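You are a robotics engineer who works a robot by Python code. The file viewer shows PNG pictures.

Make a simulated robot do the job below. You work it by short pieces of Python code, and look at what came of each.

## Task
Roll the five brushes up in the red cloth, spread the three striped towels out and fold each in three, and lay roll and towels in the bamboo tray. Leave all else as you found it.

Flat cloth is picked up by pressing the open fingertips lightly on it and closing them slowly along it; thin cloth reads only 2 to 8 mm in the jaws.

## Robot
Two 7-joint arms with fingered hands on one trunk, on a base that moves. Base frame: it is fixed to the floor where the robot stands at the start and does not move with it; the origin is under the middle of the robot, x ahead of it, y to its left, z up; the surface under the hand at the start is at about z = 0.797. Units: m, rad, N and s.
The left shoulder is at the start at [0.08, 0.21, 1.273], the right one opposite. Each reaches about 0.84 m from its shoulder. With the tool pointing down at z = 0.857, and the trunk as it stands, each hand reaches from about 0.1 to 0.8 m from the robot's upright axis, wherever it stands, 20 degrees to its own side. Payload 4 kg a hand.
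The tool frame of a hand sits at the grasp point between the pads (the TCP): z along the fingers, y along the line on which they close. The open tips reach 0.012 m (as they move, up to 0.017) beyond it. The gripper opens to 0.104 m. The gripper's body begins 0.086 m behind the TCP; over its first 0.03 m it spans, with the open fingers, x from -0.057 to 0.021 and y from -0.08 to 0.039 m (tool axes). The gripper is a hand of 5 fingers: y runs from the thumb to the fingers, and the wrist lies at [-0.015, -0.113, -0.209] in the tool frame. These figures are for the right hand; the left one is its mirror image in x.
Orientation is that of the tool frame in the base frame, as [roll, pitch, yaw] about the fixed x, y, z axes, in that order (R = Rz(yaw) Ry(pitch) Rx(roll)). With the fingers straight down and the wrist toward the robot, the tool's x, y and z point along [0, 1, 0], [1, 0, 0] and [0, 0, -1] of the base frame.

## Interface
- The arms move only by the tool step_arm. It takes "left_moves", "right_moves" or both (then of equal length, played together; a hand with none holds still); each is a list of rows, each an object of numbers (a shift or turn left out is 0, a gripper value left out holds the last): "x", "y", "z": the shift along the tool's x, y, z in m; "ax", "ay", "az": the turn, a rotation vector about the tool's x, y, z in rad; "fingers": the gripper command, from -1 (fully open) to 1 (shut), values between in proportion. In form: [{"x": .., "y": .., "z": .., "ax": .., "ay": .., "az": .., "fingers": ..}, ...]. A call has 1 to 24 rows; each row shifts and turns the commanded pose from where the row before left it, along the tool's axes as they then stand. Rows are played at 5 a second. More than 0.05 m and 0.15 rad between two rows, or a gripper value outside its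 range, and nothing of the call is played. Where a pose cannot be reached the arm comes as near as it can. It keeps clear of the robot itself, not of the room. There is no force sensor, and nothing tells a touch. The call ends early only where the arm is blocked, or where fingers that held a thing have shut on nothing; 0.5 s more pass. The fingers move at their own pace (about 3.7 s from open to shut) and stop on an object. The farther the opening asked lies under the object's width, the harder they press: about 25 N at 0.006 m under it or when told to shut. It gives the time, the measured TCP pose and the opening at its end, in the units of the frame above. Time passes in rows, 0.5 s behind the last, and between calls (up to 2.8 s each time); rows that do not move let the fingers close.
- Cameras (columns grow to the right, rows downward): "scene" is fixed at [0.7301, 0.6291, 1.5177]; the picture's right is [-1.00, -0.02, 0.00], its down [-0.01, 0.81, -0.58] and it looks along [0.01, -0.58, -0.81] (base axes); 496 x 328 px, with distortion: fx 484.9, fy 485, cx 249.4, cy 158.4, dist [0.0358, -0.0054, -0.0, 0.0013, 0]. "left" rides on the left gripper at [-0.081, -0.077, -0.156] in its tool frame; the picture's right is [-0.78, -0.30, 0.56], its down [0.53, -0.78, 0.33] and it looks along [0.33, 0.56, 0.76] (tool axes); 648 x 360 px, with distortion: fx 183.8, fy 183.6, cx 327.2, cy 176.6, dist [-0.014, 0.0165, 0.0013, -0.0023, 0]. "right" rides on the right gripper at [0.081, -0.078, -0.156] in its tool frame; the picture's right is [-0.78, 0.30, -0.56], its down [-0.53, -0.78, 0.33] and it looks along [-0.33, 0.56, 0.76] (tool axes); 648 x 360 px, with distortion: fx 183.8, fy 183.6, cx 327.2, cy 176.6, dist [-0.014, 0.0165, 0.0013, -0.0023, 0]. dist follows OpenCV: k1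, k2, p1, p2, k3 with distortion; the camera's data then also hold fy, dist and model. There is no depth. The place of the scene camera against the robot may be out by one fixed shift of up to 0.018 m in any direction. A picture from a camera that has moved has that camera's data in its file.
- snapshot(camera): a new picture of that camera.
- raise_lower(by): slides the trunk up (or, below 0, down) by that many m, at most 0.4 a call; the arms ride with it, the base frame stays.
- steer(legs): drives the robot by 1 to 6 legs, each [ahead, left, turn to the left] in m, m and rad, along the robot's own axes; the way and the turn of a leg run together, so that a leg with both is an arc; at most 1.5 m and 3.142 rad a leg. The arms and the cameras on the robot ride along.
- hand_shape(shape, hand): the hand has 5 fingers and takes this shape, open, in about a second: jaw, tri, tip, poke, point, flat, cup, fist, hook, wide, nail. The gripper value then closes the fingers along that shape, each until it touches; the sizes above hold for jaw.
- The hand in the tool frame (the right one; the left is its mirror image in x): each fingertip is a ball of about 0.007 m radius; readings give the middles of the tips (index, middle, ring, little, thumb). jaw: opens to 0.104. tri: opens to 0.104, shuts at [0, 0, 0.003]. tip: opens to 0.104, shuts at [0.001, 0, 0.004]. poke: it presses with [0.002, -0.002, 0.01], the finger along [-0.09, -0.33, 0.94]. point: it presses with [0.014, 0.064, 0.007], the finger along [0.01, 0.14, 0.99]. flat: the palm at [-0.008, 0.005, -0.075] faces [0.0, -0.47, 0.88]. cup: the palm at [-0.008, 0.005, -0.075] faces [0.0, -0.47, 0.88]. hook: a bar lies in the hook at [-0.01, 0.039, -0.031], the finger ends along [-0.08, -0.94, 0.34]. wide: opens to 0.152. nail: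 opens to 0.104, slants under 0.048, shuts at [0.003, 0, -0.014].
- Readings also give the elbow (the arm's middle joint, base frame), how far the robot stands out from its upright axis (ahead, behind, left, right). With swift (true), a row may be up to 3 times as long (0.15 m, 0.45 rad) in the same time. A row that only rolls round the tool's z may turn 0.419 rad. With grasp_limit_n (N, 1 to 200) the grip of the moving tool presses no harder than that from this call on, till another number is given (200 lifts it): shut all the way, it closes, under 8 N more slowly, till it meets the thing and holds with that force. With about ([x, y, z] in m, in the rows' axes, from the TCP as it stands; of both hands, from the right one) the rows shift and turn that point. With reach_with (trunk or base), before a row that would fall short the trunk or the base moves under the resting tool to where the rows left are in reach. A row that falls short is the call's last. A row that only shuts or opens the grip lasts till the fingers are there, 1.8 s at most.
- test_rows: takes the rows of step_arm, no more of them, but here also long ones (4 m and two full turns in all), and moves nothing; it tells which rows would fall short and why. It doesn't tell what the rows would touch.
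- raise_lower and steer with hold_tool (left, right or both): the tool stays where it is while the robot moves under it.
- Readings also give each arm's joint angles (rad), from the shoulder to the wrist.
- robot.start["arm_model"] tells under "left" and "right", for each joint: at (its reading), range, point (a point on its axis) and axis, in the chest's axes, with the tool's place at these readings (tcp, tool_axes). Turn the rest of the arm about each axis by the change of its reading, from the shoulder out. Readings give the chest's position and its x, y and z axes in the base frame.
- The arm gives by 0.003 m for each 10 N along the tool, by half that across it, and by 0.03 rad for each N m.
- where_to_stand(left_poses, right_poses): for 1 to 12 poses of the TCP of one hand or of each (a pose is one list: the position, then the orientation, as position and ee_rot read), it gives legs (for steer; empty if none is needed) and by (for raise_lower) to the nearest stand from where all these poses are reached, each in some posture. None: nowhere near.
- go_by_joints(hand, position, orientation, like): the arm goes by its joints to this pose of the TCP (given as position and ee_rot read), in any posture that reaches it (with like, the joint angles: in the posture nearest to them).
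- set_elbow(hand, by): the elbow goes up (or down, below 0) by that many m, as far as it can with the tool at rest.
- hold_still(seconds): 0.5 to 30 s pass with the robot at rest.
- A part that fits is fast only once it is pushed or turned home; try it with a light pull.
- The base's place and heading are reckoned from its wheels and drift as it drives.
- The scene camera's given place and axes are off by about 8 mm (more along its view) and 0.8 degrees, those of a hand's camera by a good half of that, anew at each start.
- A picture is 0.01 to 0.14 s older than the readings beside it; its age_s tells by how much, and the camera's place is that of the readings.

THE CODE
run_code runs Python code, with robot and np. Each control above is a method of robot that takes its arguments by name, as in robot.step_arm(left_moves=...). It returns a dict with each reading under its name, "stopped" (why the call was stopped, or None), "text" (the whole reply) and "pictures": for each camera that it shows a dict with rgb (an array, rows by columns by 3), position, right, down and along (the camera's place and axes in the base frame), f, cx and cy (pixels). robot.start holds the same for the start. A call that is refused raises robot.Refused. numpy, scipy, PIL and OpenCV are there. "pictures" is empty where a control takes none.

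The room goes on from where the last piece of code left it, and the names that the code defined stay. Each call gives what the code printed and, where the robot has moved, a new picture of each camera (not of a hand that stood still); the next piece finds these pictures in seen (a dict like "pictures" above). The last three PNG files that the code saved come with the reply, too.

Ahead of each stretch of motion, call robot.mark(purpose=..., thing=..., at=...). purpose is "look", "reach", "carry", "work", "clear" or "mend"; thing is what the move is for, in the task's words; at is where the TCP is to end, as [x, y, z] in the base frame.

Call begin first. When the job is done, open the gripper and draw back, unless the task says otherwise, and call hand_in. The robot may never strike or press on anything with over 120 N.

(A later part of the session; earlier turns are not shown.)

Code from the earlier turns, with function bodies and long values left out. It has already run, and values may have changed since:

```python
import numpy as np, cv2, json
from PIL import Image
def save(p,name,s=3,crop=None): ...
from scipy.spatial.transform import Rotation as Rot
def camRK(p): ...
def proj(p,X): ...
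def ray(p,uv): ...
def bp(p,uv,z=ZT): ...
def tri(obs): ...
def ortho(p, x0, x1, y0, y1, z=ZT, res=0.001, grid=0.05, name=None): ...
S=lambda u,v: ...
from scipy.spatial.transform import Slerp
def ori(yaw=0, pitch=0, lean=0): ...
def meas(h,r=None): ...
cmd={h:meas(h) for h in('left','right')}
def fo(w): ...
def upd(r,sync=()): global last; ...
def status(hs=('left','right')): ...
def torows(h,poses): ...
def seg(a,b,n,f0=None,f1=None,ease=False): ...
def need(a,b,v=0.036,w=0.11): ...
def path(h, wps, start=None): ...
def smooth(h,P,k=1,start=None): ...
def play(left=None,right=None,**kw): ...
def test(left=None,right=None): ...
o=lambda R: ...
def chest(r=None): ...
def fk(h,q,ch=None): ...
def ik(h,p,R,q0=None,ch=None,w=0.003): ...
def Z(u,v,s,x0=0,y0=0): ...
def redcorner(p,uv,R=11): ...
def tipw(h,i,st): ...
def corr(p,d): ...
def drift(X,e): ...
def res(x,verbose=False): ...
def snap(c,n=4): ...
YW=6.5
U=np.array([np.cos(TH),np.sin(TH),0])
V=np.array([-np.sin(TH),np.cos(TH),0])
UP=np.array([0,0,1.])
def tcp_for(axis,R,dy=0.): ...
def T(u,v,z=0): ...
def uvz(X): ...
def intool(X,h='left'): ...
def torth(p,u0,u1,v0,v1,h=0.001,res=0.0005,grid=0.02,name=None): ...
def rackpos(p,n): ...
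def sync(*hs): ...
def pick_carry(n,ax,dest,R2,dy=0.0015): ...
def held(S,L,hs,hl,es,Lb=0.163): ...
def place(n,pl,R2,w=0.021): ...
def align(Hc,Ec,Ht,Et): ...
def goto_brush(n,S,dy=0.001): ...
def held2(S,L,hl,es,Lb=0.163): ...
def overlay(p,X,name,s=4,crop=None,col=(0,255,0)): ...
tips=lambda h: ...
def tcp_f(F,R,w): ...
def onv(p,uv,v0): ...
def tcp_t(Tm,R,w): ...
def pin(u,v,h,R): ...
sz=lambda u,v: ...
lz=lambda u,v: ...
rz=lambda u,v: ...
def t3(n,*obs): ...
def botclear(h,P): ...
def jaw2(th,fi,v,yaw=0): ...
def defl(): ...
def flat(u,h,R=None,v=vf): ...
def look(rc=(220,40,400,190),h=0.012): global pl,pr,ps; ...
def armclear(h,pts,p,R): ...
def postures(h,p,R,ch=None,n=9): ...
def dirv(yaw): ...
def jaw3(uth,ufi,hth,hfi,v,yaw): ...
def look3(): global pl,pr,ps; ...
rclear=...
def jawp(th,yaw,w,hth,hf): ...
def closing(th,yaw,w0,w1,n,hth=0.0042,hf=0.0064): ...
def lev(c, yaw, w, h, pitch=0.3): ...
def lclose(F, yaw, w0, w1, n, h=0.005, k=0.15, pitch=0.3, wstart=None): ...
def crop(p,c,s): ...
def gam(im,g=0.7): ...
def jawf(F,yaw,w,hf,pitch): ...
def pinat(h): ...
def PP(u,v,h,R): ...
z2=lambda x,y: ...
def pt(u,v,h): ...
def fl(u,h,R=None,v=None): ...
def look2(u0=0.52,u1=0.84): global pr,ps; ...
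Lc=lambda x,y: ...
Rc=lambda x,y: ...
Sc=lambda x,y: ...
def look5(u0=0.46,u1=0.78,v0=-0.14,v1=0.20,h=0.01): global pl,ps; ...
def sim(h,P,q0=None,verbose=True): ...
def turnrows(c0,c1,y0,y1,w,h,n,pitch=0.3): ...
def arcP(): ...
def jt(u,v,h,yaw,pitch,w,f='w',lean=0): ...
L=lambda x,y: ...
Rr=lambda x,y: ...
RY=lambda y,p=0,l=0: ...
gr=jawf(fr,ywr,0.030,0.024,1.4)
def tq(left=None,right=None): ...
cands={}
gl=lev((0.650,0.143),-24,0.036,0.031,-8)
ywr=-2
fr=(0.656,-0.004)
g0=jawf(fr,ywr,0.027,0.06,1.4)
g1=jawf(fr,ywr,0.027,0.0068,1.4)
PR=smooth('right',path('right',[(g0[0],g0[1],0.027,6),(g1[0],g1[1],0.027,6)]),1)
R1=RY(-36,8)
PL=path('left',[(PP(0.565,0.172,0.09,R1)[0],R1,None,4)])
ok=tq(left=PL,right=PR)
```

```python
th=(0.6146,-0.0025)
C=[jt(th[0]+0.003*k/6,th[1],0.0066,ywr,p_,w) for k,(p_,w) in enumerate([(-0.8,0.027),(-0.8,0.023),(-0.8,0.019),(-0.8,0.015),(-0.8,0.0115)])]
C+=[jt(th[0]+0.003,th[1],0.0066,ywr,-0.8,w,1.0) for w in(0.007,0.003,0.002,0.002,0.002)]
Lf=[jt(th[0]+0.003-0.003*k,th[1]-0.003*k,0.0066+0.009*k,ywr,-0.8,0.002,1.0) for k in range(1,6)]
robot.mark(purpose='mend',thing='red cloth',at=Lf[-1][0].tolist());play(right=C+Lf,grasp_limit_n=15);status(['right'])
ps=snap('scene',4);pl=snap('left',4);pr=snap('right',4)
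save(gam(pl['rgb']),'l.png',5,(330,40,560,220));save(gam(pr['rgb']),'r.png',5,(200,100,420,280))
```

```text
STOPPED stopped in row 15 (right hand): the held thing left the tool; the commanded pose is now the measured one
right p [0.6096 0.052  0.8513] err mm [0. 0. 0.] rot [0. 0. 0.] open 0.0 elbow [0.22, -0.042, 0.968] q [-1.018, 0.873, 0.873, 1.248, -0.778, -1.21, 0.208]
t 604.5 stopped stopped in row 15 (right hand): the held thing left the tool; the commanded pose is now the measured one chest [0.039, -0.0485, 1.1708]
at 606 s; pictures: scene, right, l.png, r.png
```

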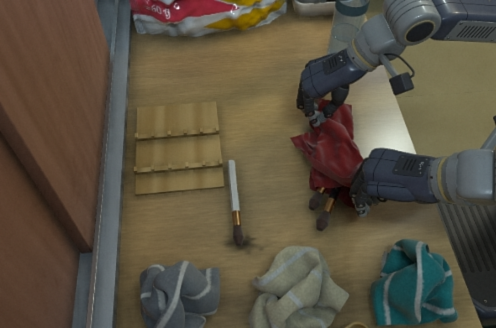

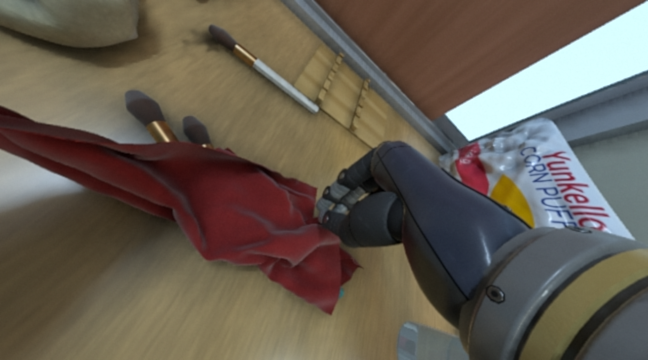

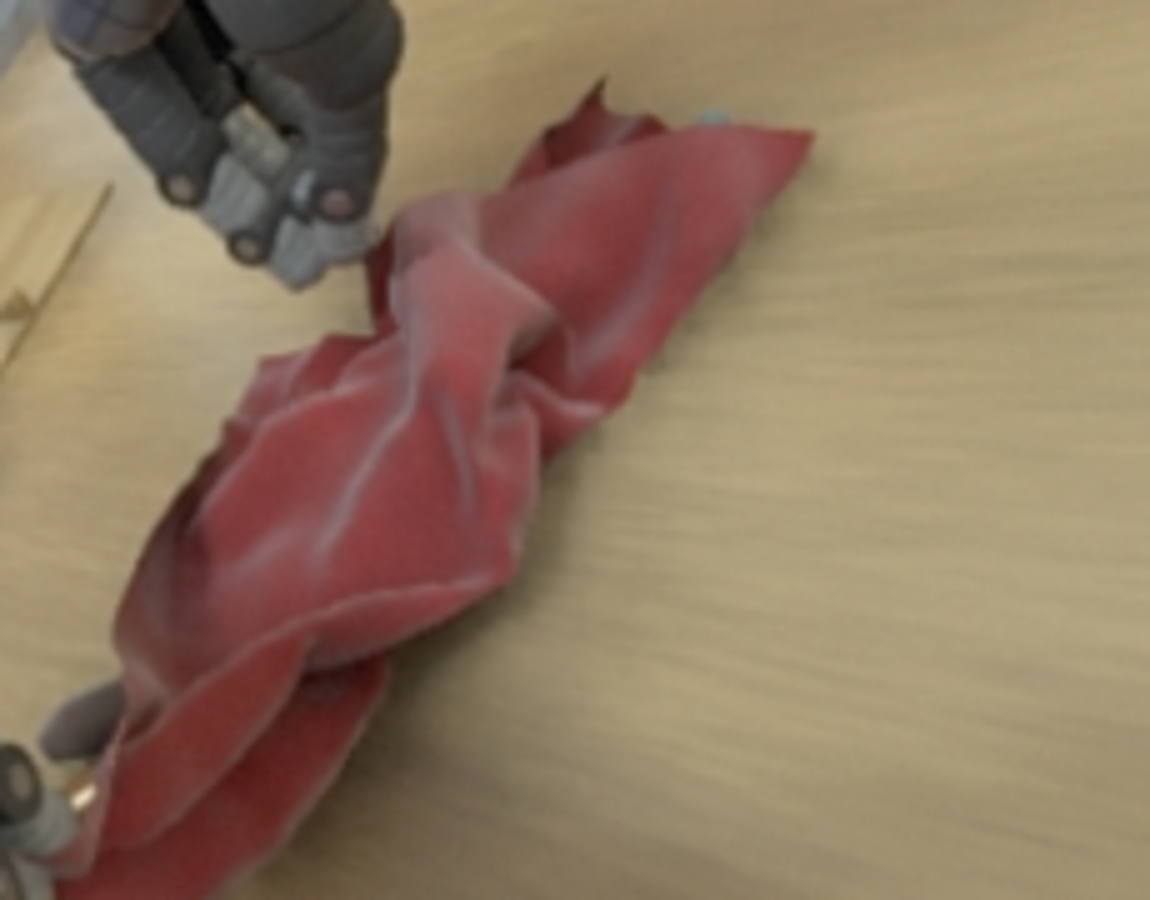

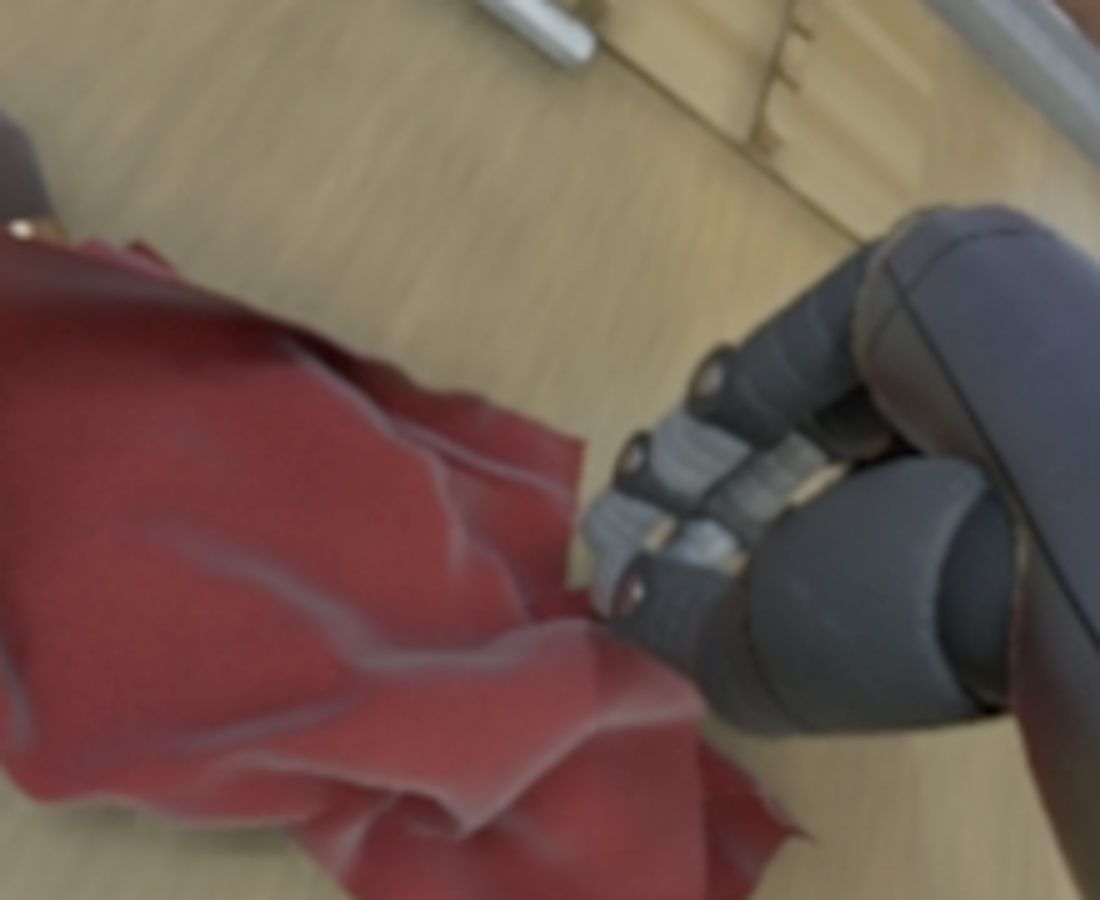

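```python
sync() if sync.__code__.co_argcount==0 else sync('right')
cmd['left']=(PL[-1][0],PL[-1][1])
PR=smooth('right',path('right',[(T(0.59,-0.04,0.085),RY(-2,0),0.02,2),(T(0.535,-0.095,0.10),RY(-2,0),0.04,4)]),1)
PL=smooth('left',path('left',[(PP(0.58,0.16,0.13,RY(-32,12))[0],RY(-32,12),None,4),(PP(0.61,0.135,0.19,RY(-28,20))[0],RY(-28,20),None,5),(PP(0.635,0.11,0.24,RY(-24,28))[0],RY(-24,28),None,5)]),2)
ok=tq(left=PL,right=PR);print(ok,botclear('right',PR))
if ok[0]:
    robot.mark(purpose='mend',thing='red cloth',at=PL[-1][0].tolist());play(left=PL,right=PR);status();print(rclear())
    ps=snap('scene',4);pl=snap('left',3);pr=snap('right',3)
    save(gam(ps['rgb']),'s.png',5,(200,40,440,270));save(gam(pr['rgb']),'r.png',3,(0,0,448,300))
```

```text
(True, 'every row is in reach') 0.04
left p [0.619  0.1847 1.0426] err mm [1.9 3.1 3. ] rot [-0.2  0.  -0.3] open 0.0 elbow [0.241, 0.298, 0.945] q [0.55, 0.778, -0.543, 1.761, 0.689, -1.248, -0.101]
right p [ 0.542  -0.0337  0.8968] err mm [-0.3  0.1 -0.2] rot [ 0.2 -0.  -0.1] open 0.0363 elbow [0.18, -0.065, 0.937] q [-1.155, 0.717, 0.942, 1.761, -0.668, -1.475, -0.005]
t 612.6 stopped None chest [0.039, -0.0488, 1.171]
(np.float64(0.072), array([ 0.172, -0.085,  0.14 ]))
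at 613 s; pictures: scene, right, left, s.png, r.png
```

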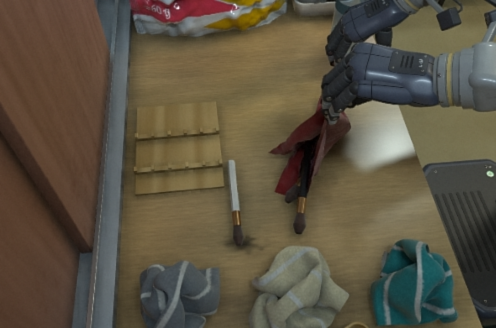

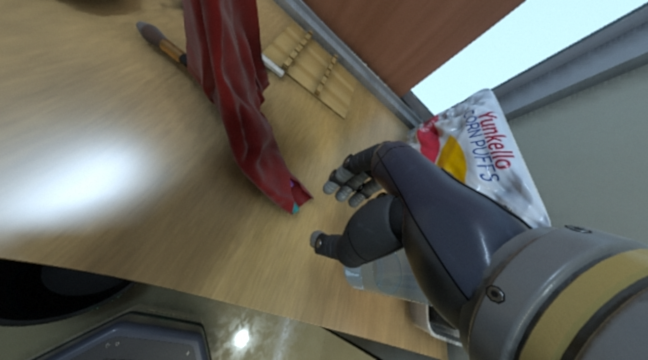

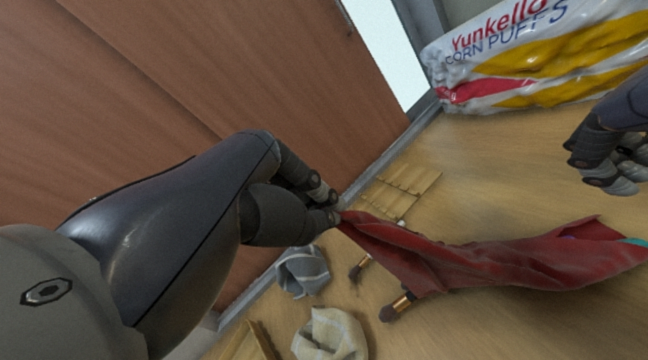

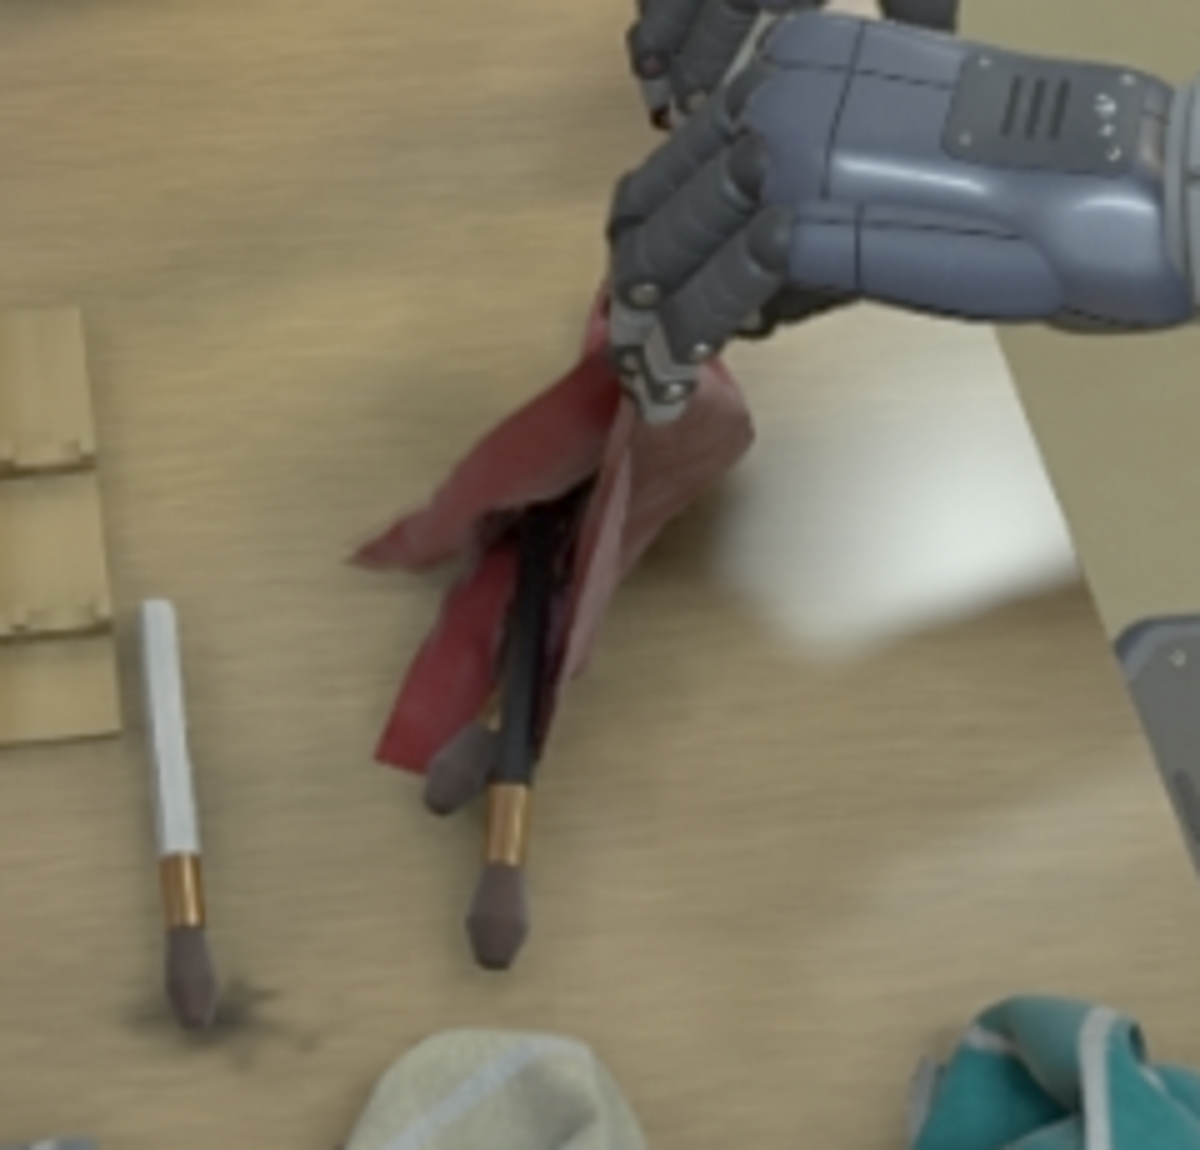

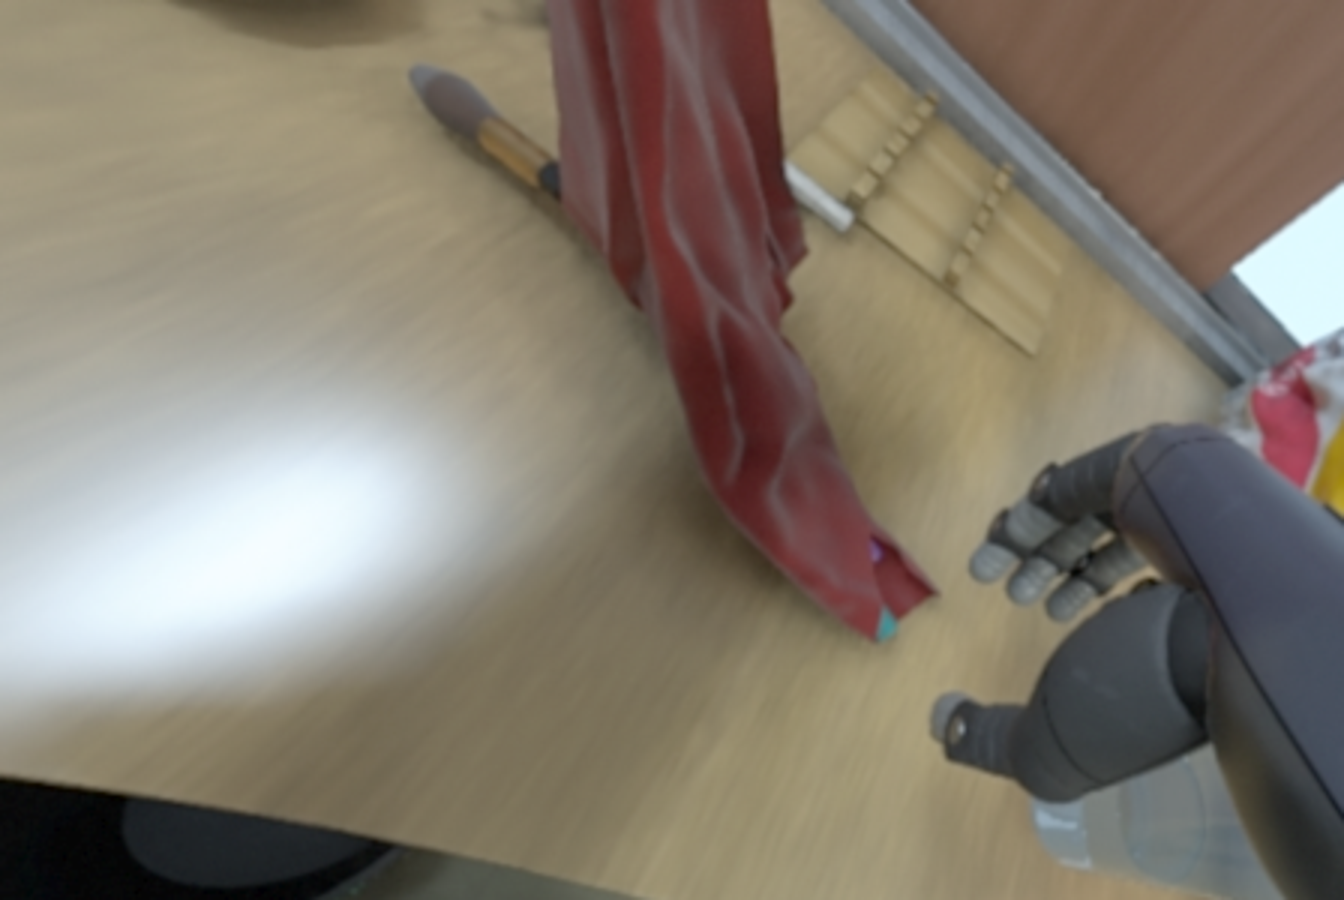

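```python
W=[((0.665,0.055,0.285),-22,36),((0.69,0.01,0.335),-20,44),((0.69,0.01,0.39),-18,50),((0.67,0.04,0.435),-16,56)]
PL=smooth('left',path('left',[(PP(*w[0],RY(w[1],w[2]))[0],RY(w[1],w[2]),None,5) for w in W]),2)
ok=tq(left=PL);print(ok);sim('left',PL)
if ok[0]:
    robot.mark(purpose='mend',thing='red cloth',at=PL[-1][0].tolist());play(left=PL);status(['left'])
    ps=snap('scene',4);pl=snap('left',3);pr=snap('right',3)
    save(gam(ps['rgb']),'s.png',4,(130,0,440,270));save(gam(pr['rgb']),'r.png',3,(0,0,448,300));save(gam(pl['rgb']),'l.png',3,(250,100,648,360))
```

```text
(True, 'every row is in reach')
err 0.0000 bottle 0.246 margin 0.79 elbow_h 0.15 q [ 0.26  1.   -0.47  1.78  0.28 -1.02  0.27]
left p [0.6606 0.1204 1.2361] err mm [1.9 4.4 2.4] rot [-0.4  0.1 -0.3] open 0.0 elbow [0.315, 0.269, 0.997] q [0.274, 1.014, -0.476, 1.782, 0.281, -1.018, 0.279]
t 618.1 stopped None chest [0.0393, -0.0491, 1.1703]
at 619 s; pictures: scene, left, s.png, r.png, l.png
```

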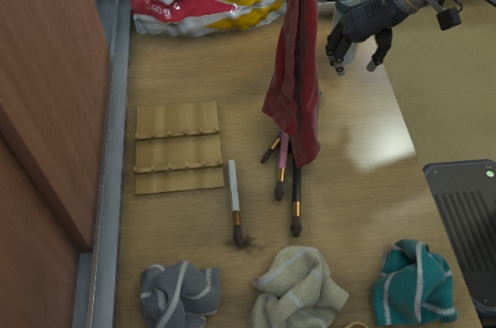

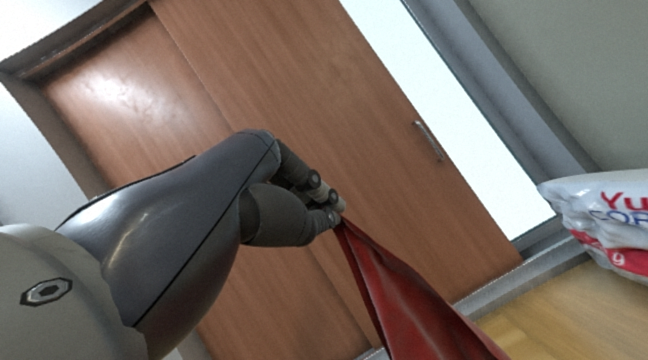

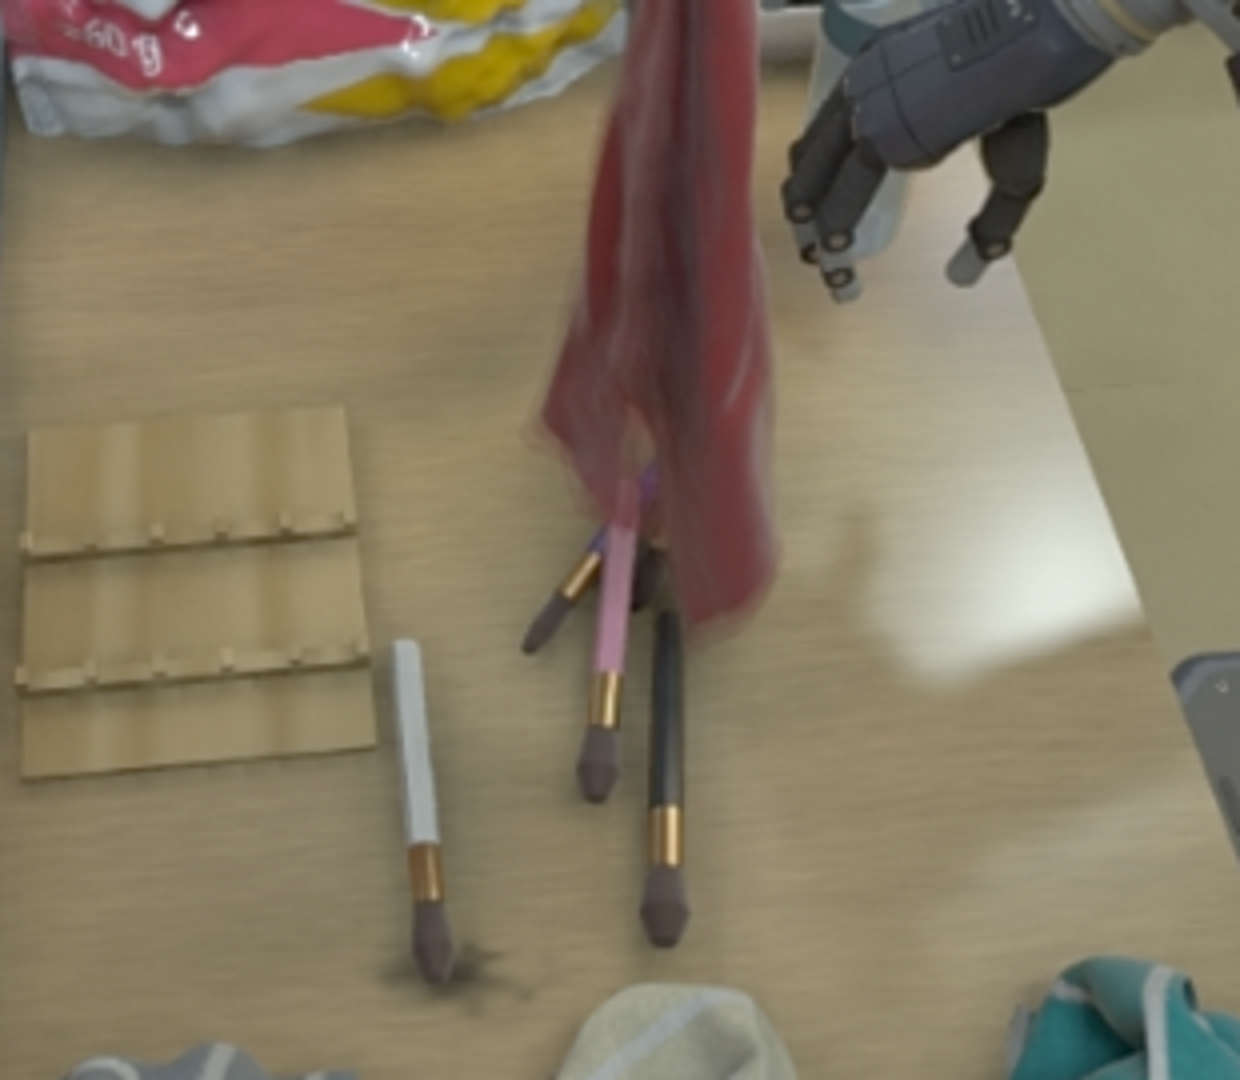

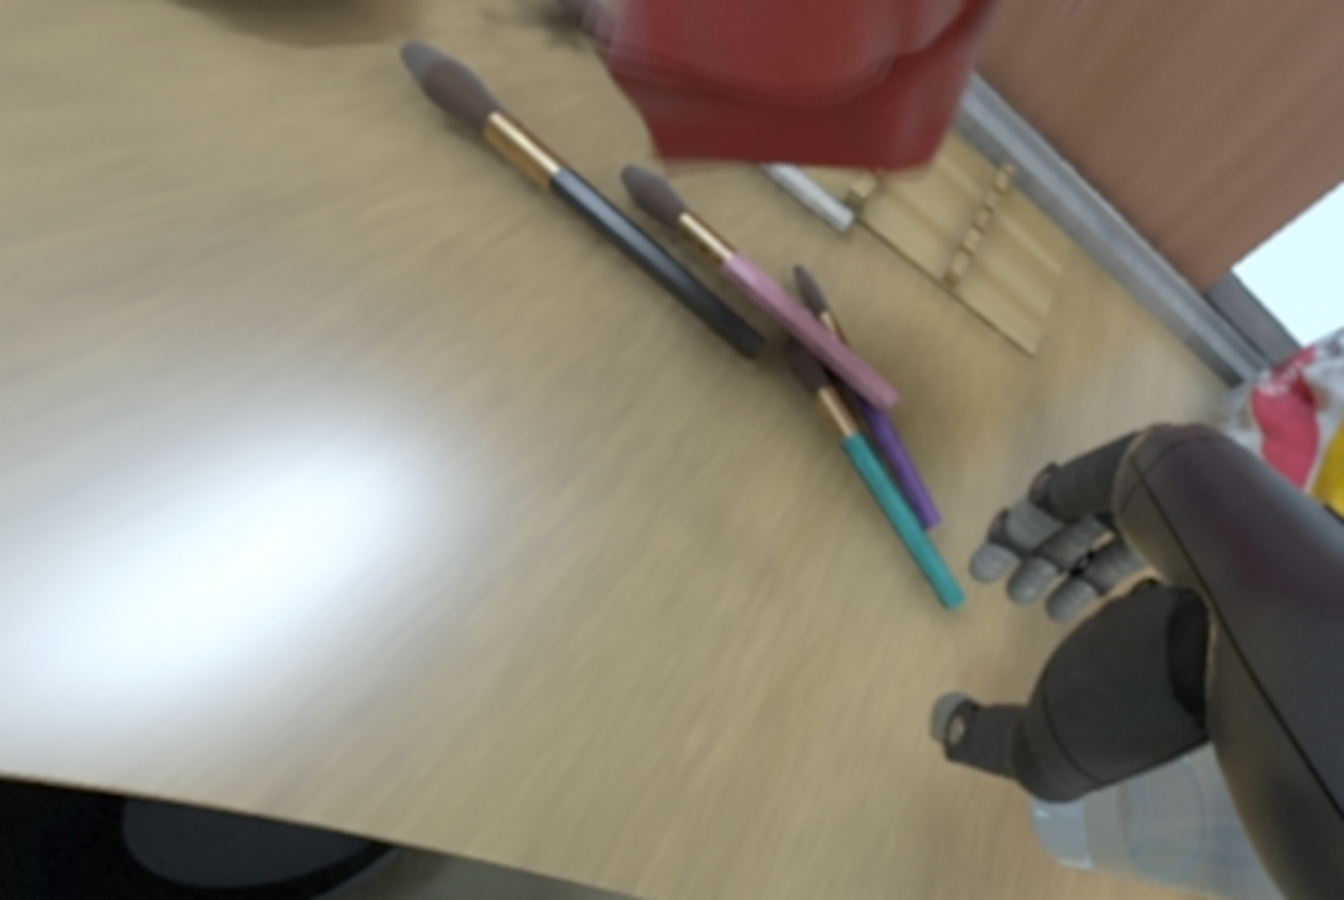

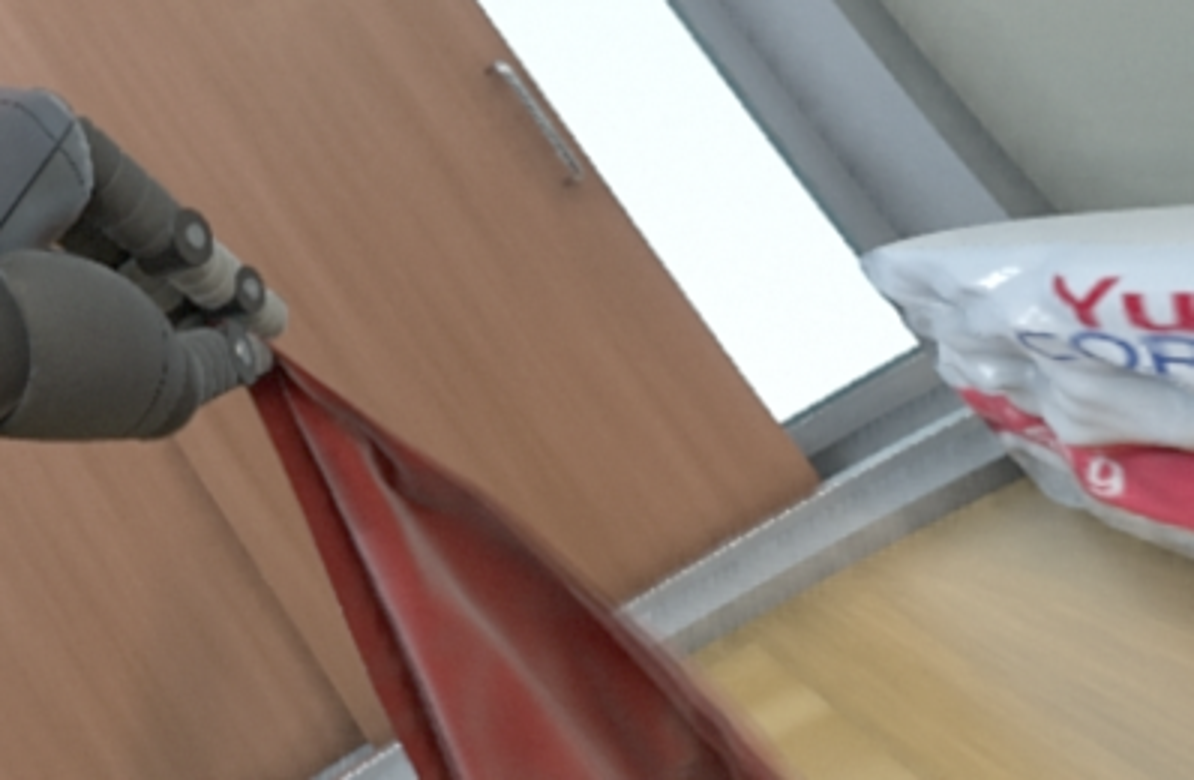

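```python
W=[((0.63,0.12,0.445),-16,56),((0.55,0.18,0.445),-18,56),((0.50,0.19,0.445),-20,56)]
PL=smooth('left',path('left',[(PP(*w[0],RY(w[1],w[2]))[0],RY(w[1],w[2]),None,5) for w in W]),3)
ok=tq(left=PL);print(ok);sim('left',PL)
if ok[0]:
    robot.mark(purpose='mend',thing='red cloth',at=PL[-1][0].tolist());play(left=PL);status(['left'])
    ps=snap('scene',2);pr=snap('right',3)
    torth(pr,0.58,0.82,-0.18,0.22,0.008,0.0004,0.02,'r.png');torth(ps,0.58,0.82,-0.18,0.22,0.008,0.0004,0.02,'o.png')
```

```text
(True, 'every row is in reach')
err 0.0000 bottle 0.311 margin 0.36 elbow_h 0.17 q [ 0.83  0.9  -0.18  2.21  1.07 -1.38  0.03]
left p [0.4738 0.2497 1.2454] err mm [0.9 3.7 1.7] rot [-0.5  0.4 -0.5] open 0.0 elbow [0.219, 0.351, 0.97] q [0.831, 0.904, -0.18, 2.21, 1.059, -1.368, 0.04]
t 625.6 stopped None chest [0.0384, -0.0485, 1.1705]
at 626 s; pictures: scene, left, r.png, o.png
```

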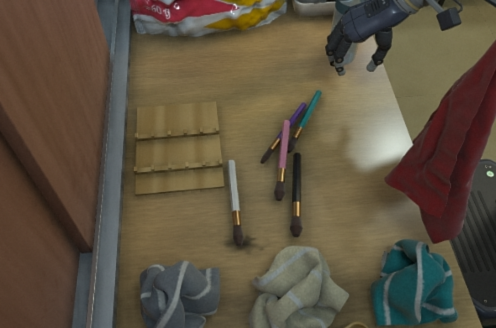

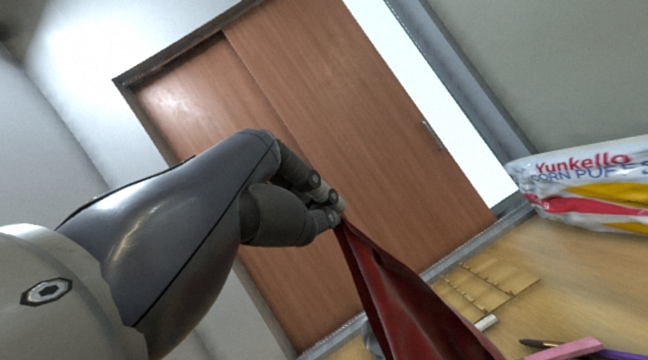

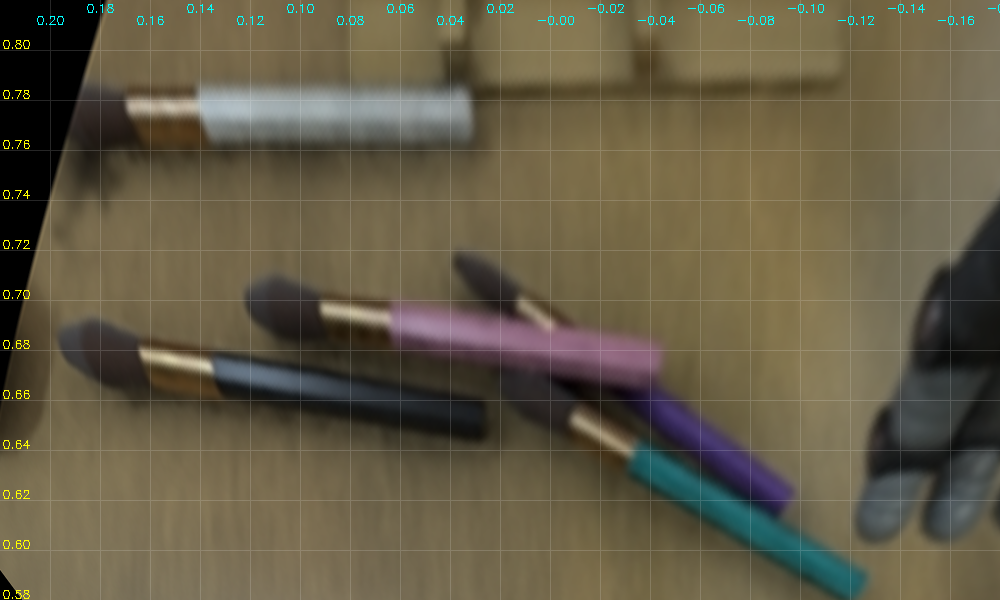

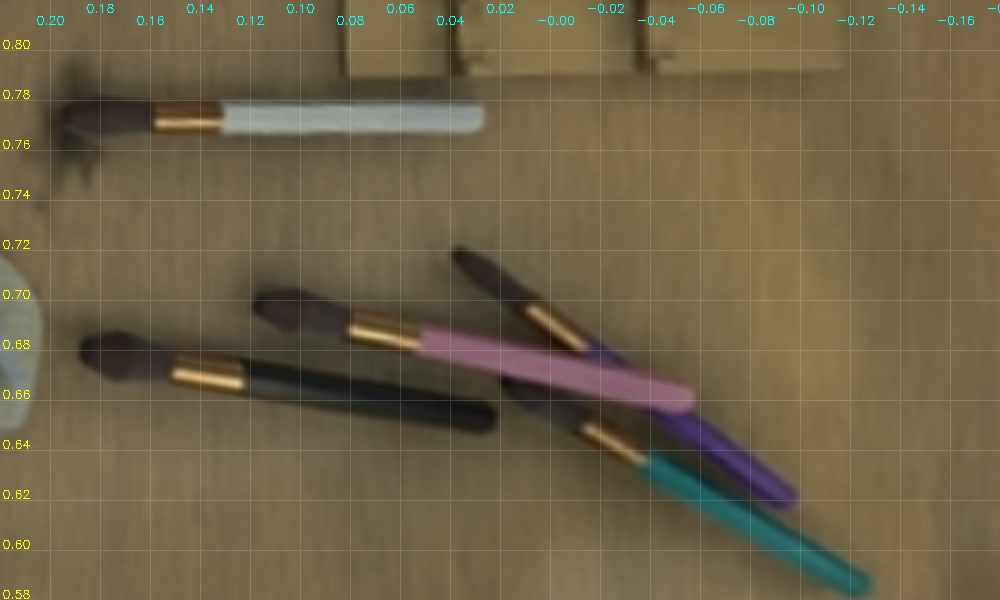

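```python
def jf(u,v,h,yaw,pitch,w,f='w',lean=0):
    R=ori(YW+yaw,pitch,lean);return (tcp_f(T(u,v,h),R,w),R,fo(w) if f=='w' else f)
W=[(jf(0.590,-0.045,0.05,-22,8,0.014),5),(jf(0.598,-0.042,0.0105,-26,8,0.014),4),(jf(0.64,-0.055,0.0105,-18,8,0.014),5),(jf(0.684,-0.06,0.0105,-8,8,0.014),5)]
PR=path('right',[(w[0],w[1],0.014,n) for w,n in W])
B=smooth('right',path('right',[(jf(0.672,-0.06,0.03,-6,10,0.014)[0],RY(-6,10),None,2),(T(0.60,-0.03,0.12),RY(8,18),0.04,4)],start=PR[-1][:2]),1,start=PR[-1][:2])
ok=tq(right=PR+B);print(ok,botclear('right',PR+B));sim('right',PR+B)
if ok[0]:
    robot.mark(purpose='mend',thing='brushes',at=PR[-1][0].tolist());play(right=PR)
    robot.mark(purpose='mend',thing='red cloth',at=B[-1][0].tolist());play(right=B);status(['right']);print(rclear())
    ps=snap('scene',4);pr=snap('right',3);pl=snap('left',3)
    save(gam(ps['rgb']),'s.png',4,(200,20,496,270));save(gam(pr['rgb']),'r.png',2)
```

```text
(True, 'every row is in reach') 0.053
err 0.0000 bottle 0.086 margin 0.60 elbow_h 0.13 q [-1.11  0.66  0.8   1.62 -0.55 -1.1   0.02]
right p [0.599  0.0381 0.9172] err mm [-0.5 -0.   0.2] rot [ 0.2 -0.1 -0.2] open 0.0399 elbow [0.184, -0.08, 0.927] q [-1.121, 0.665, 0.817, 1.63, -0.548, -1.1, 0.012]
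t 635.4 stopped None chest [0.0388, -0.0485, 1.1715]
(np.float64(0.112), array([ 0.173, -0.1  ,  0.13 ]))
at 637 s; pictures: scene, right, s.png, r.png
```

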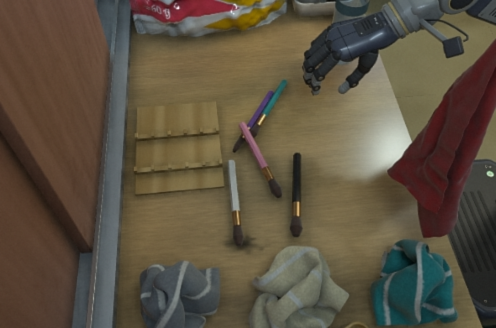

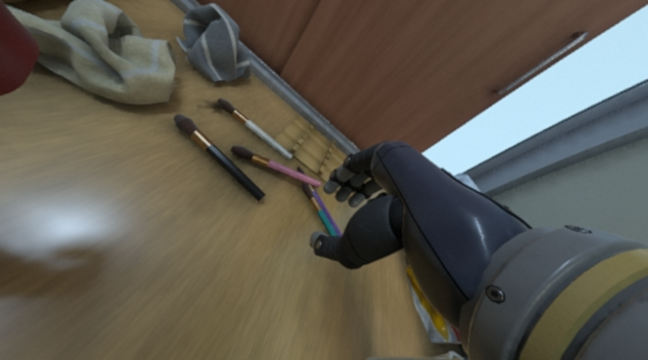

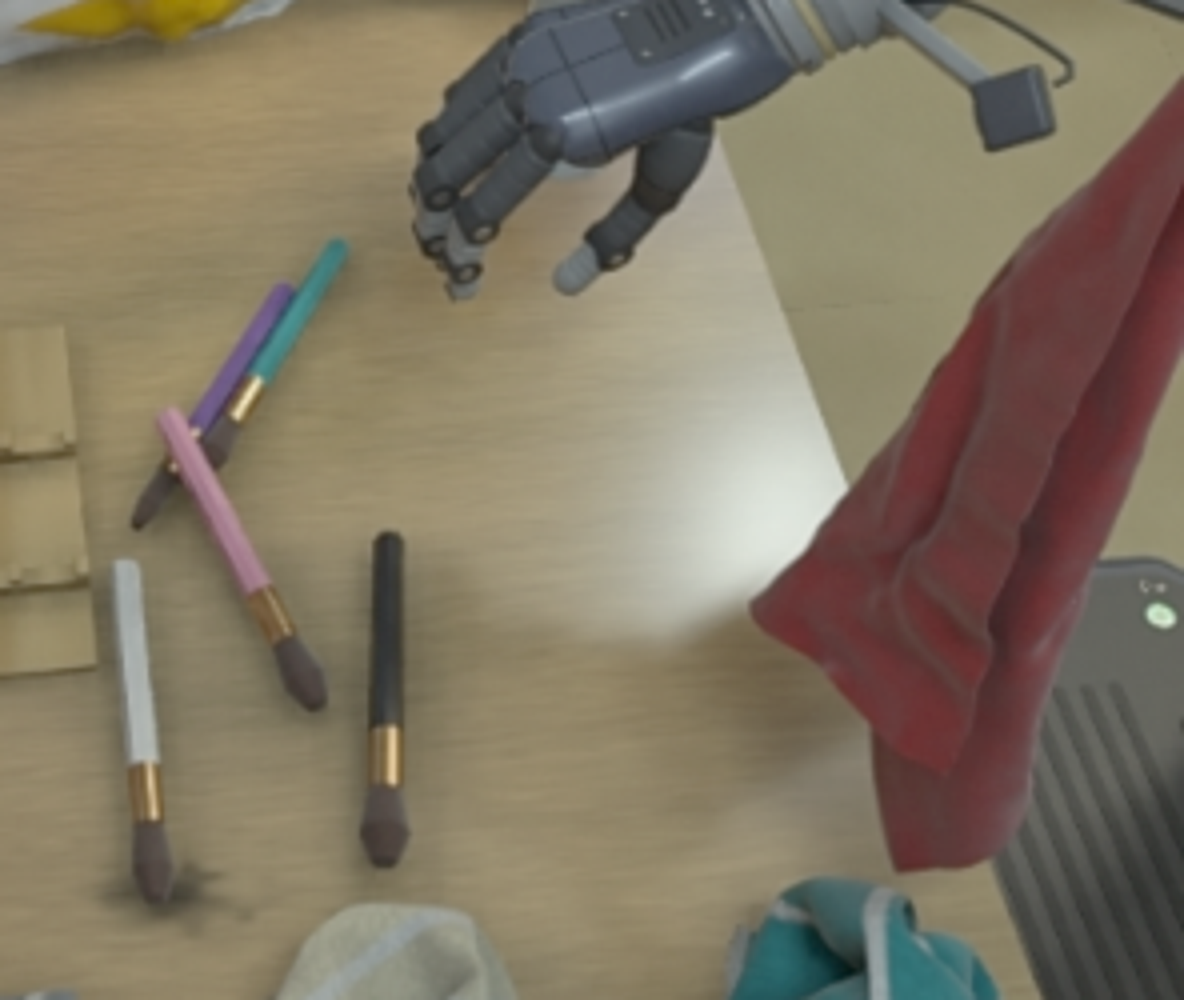

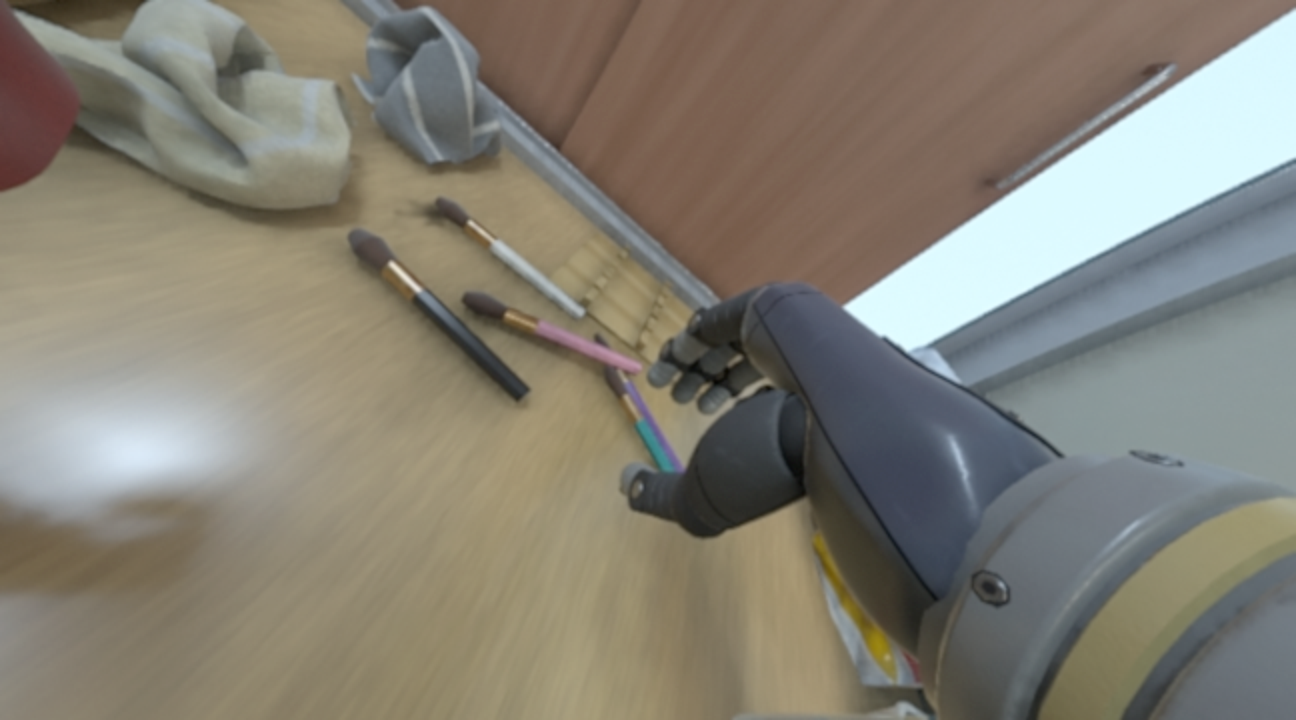

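```python
def onray(p,uv,X0,d):
    c,v=ray(p,uv);v=v[0]/np.linalg.norm(v[0]);b=v@(c-X0);disc=b*b-((c-X0)@(c-X0)-d*d)
    return None if disc<0 else uvz(c+v*(-b+np.sqrt(disc))).round(3)
p,R=meas('left');X0=p+R@np.array([0,0,0.003]);print(uvz(X0))
for n,uv in(('C1',(387.5,171.2)),('C2',(436,213)),('C3',(424.3,237.3))):
    print(n,[(d,onray(ps,uv,X0,d).tolist()) for d in(0.245,0.285,0.33,0.385) if onray(ps,uv,X0,d) is not None])
save(gam(pl['rgb']),'l.png',2)
```

```text
[0.5023 0.1937 0.4464]
C1 [(0.245, [0.586, 0.209, 0.217]), (0.285, [0.566, 0.179, 0.169]), (0.33, [0.546, 0.149, 0.122]), (0.385, [0.524, 0.116, 0.07])]
C2 [(0.245, [0.546, 0.274, 0.219]), (0.285, [0.52, 0.247, 0.167]), (0.33, [0.495, 0.222, 0.118]), (0.385, [0.467, 0.194, 0.063])]
C3 [(0.245, [0.584, 0.318, 0.252]), (0.285, [0.552, 0.286, 0.182]), (0.33, [0.526, 0.26, 0.124]), (0.385, [0.498, 0.233, 0.063])]
at 637 s; pictures: l.png
```

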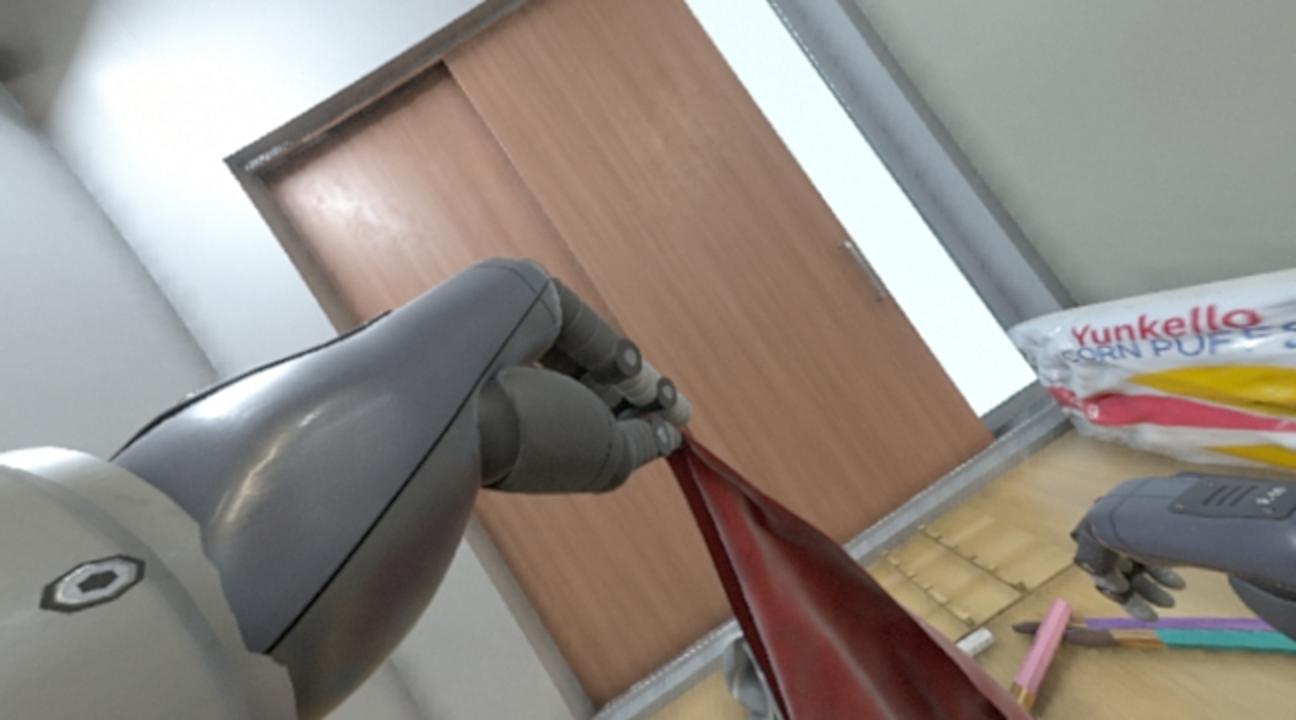

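```python
def az(a,e=0):
    a,e=np.radians([a,e]);return (U*np.cos(a)+V*np.sin(a))*np.cos(e)+UP*np.sin(e)
def frame(z,y):
    z=np.array(z,float)/np.linalg.norm(z);y=np.array(y,float);y=y-z*(y@z);y/=np.linalg.norm(y);return np.column_stack([np.cross(y,z),y,z])
Pc=(0.555,0.05,0.44)
RL=RY(-26,42)
PL=smooth('left',path('left',[(PP(*Pc,RL)[0],RL,None,20)]),2)
RH=frame(az(58,-12),az(-32))
tgt=T(Pc[0]+0.006,Pc[1],Pc[2]-0.034)
pre=tgt-RH[:,2]*0.075
Rm=Slerp([0,1],Rot.from_matrix([cmd['right'][1],RH]))(0.55).as_matrix()
PR=smooth('right',path('right',[(T(0.54,-0.075,0.27),Rm,0.05,10),(pre,RH,0.05,10)]),2)
A=path('right',[(tgt,RH,0.05,5)],start=PR[-1][:2])
print(tq(left=PL,right=PR),botclear('right',PR));q=sim('right',PR+A);sim('left',PL)
print(tq(left=PL,right=PR+A))
```

```text
(True, 'every row is in reach') 0.028
err 0.0000 bottle 0.064 margin 0.41 elbow_h 0.13 q [-1.41  1.14  0.94  1.89 -0.58 -1.02  0.92]
err 0.0000 bottle 0.338 margin 0.36 elbow_h 0.18 q [ 0.48  1.2  -0.47  2.01  0.77 -1.48  0.33]
(True, 'every row is in reach')
at 640 s; pictures: scene
```

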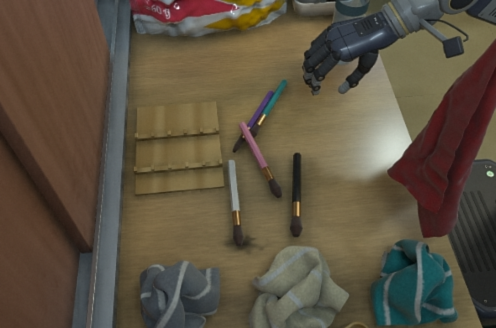

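```python
PR=smooth('right',path('right',[(T(0.54,-0.045,0.29),Rm,0.05,10),(pre,RH,0.05,10)]),2)
ok=tq(left=PL,right=PR);print(ok,botclear('right',PR))
if ok[0]:
    robot.mark(purpose='mend',thing='red cloth',at=tgt.tolist());play(left=PL,right=PR);status();print(rclear())
    ps=snap('scene',2);pr=snap('right',3);pl=snap('left',3)
    def dots(p,Xs,name,s=3,crop=None,col=(255,255,0)):
        im=gam(p['rgb']).copy();c=crop or (0,0,im.shape[1],im.shape[0]);im=np.array(Image.fromarray(im[c[1]:c[3],c[0]:c[2]]).resize(((c[2]-c[0])*s,(c[3]-c[1])*s),Image.BICUBIC))
        for X in Xs:
            uv=np.ravel(proj(p,np.array(X)[None]))
            if np.all(np.isfinite(uv)): cv2.circle(im,(int((uv[0]+0.5-c[0])*s),int((uv[1]+0.5-c[1])*s)),5,col,2)
        Image.fromarray(im).save(name)
    dots(pr,[tgt],'r.png',3,(100,0,500,360));dots(pl,[tgt],'l.png',3,(220,100,620,360))
```

```text
(True, 'every row is in reach') 0.057
left p [0.5455 0.1179 1.242 ] err mm [1.6 4.7 2.8] rot [-0.6  0.2 -0.5] open 0.0 elbow [0.312, 0.331, 1.049] q [0.487, 1.21, -0.464, 2.011, 0.768, -1.477, 0.34]
right p [0.5195 0.0472 1.2189] err mm [-0.7  0.2  0.3] rot [ 0.1 -0.1 -0. ] open 0.048 elbow [0.135, 0.025, 1.048] q [-1.415, 1.189, 0.934, 2.136, -0.546, -1.237, 0.754]
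t 647.7 stopped None chest [0.0386, -0.0487, 1.1711]
(np.float64(0.184), array([0.137, 0.01 , 0.251]))
at 649 s; pictures: scene, right, left, r.png, l.png
```

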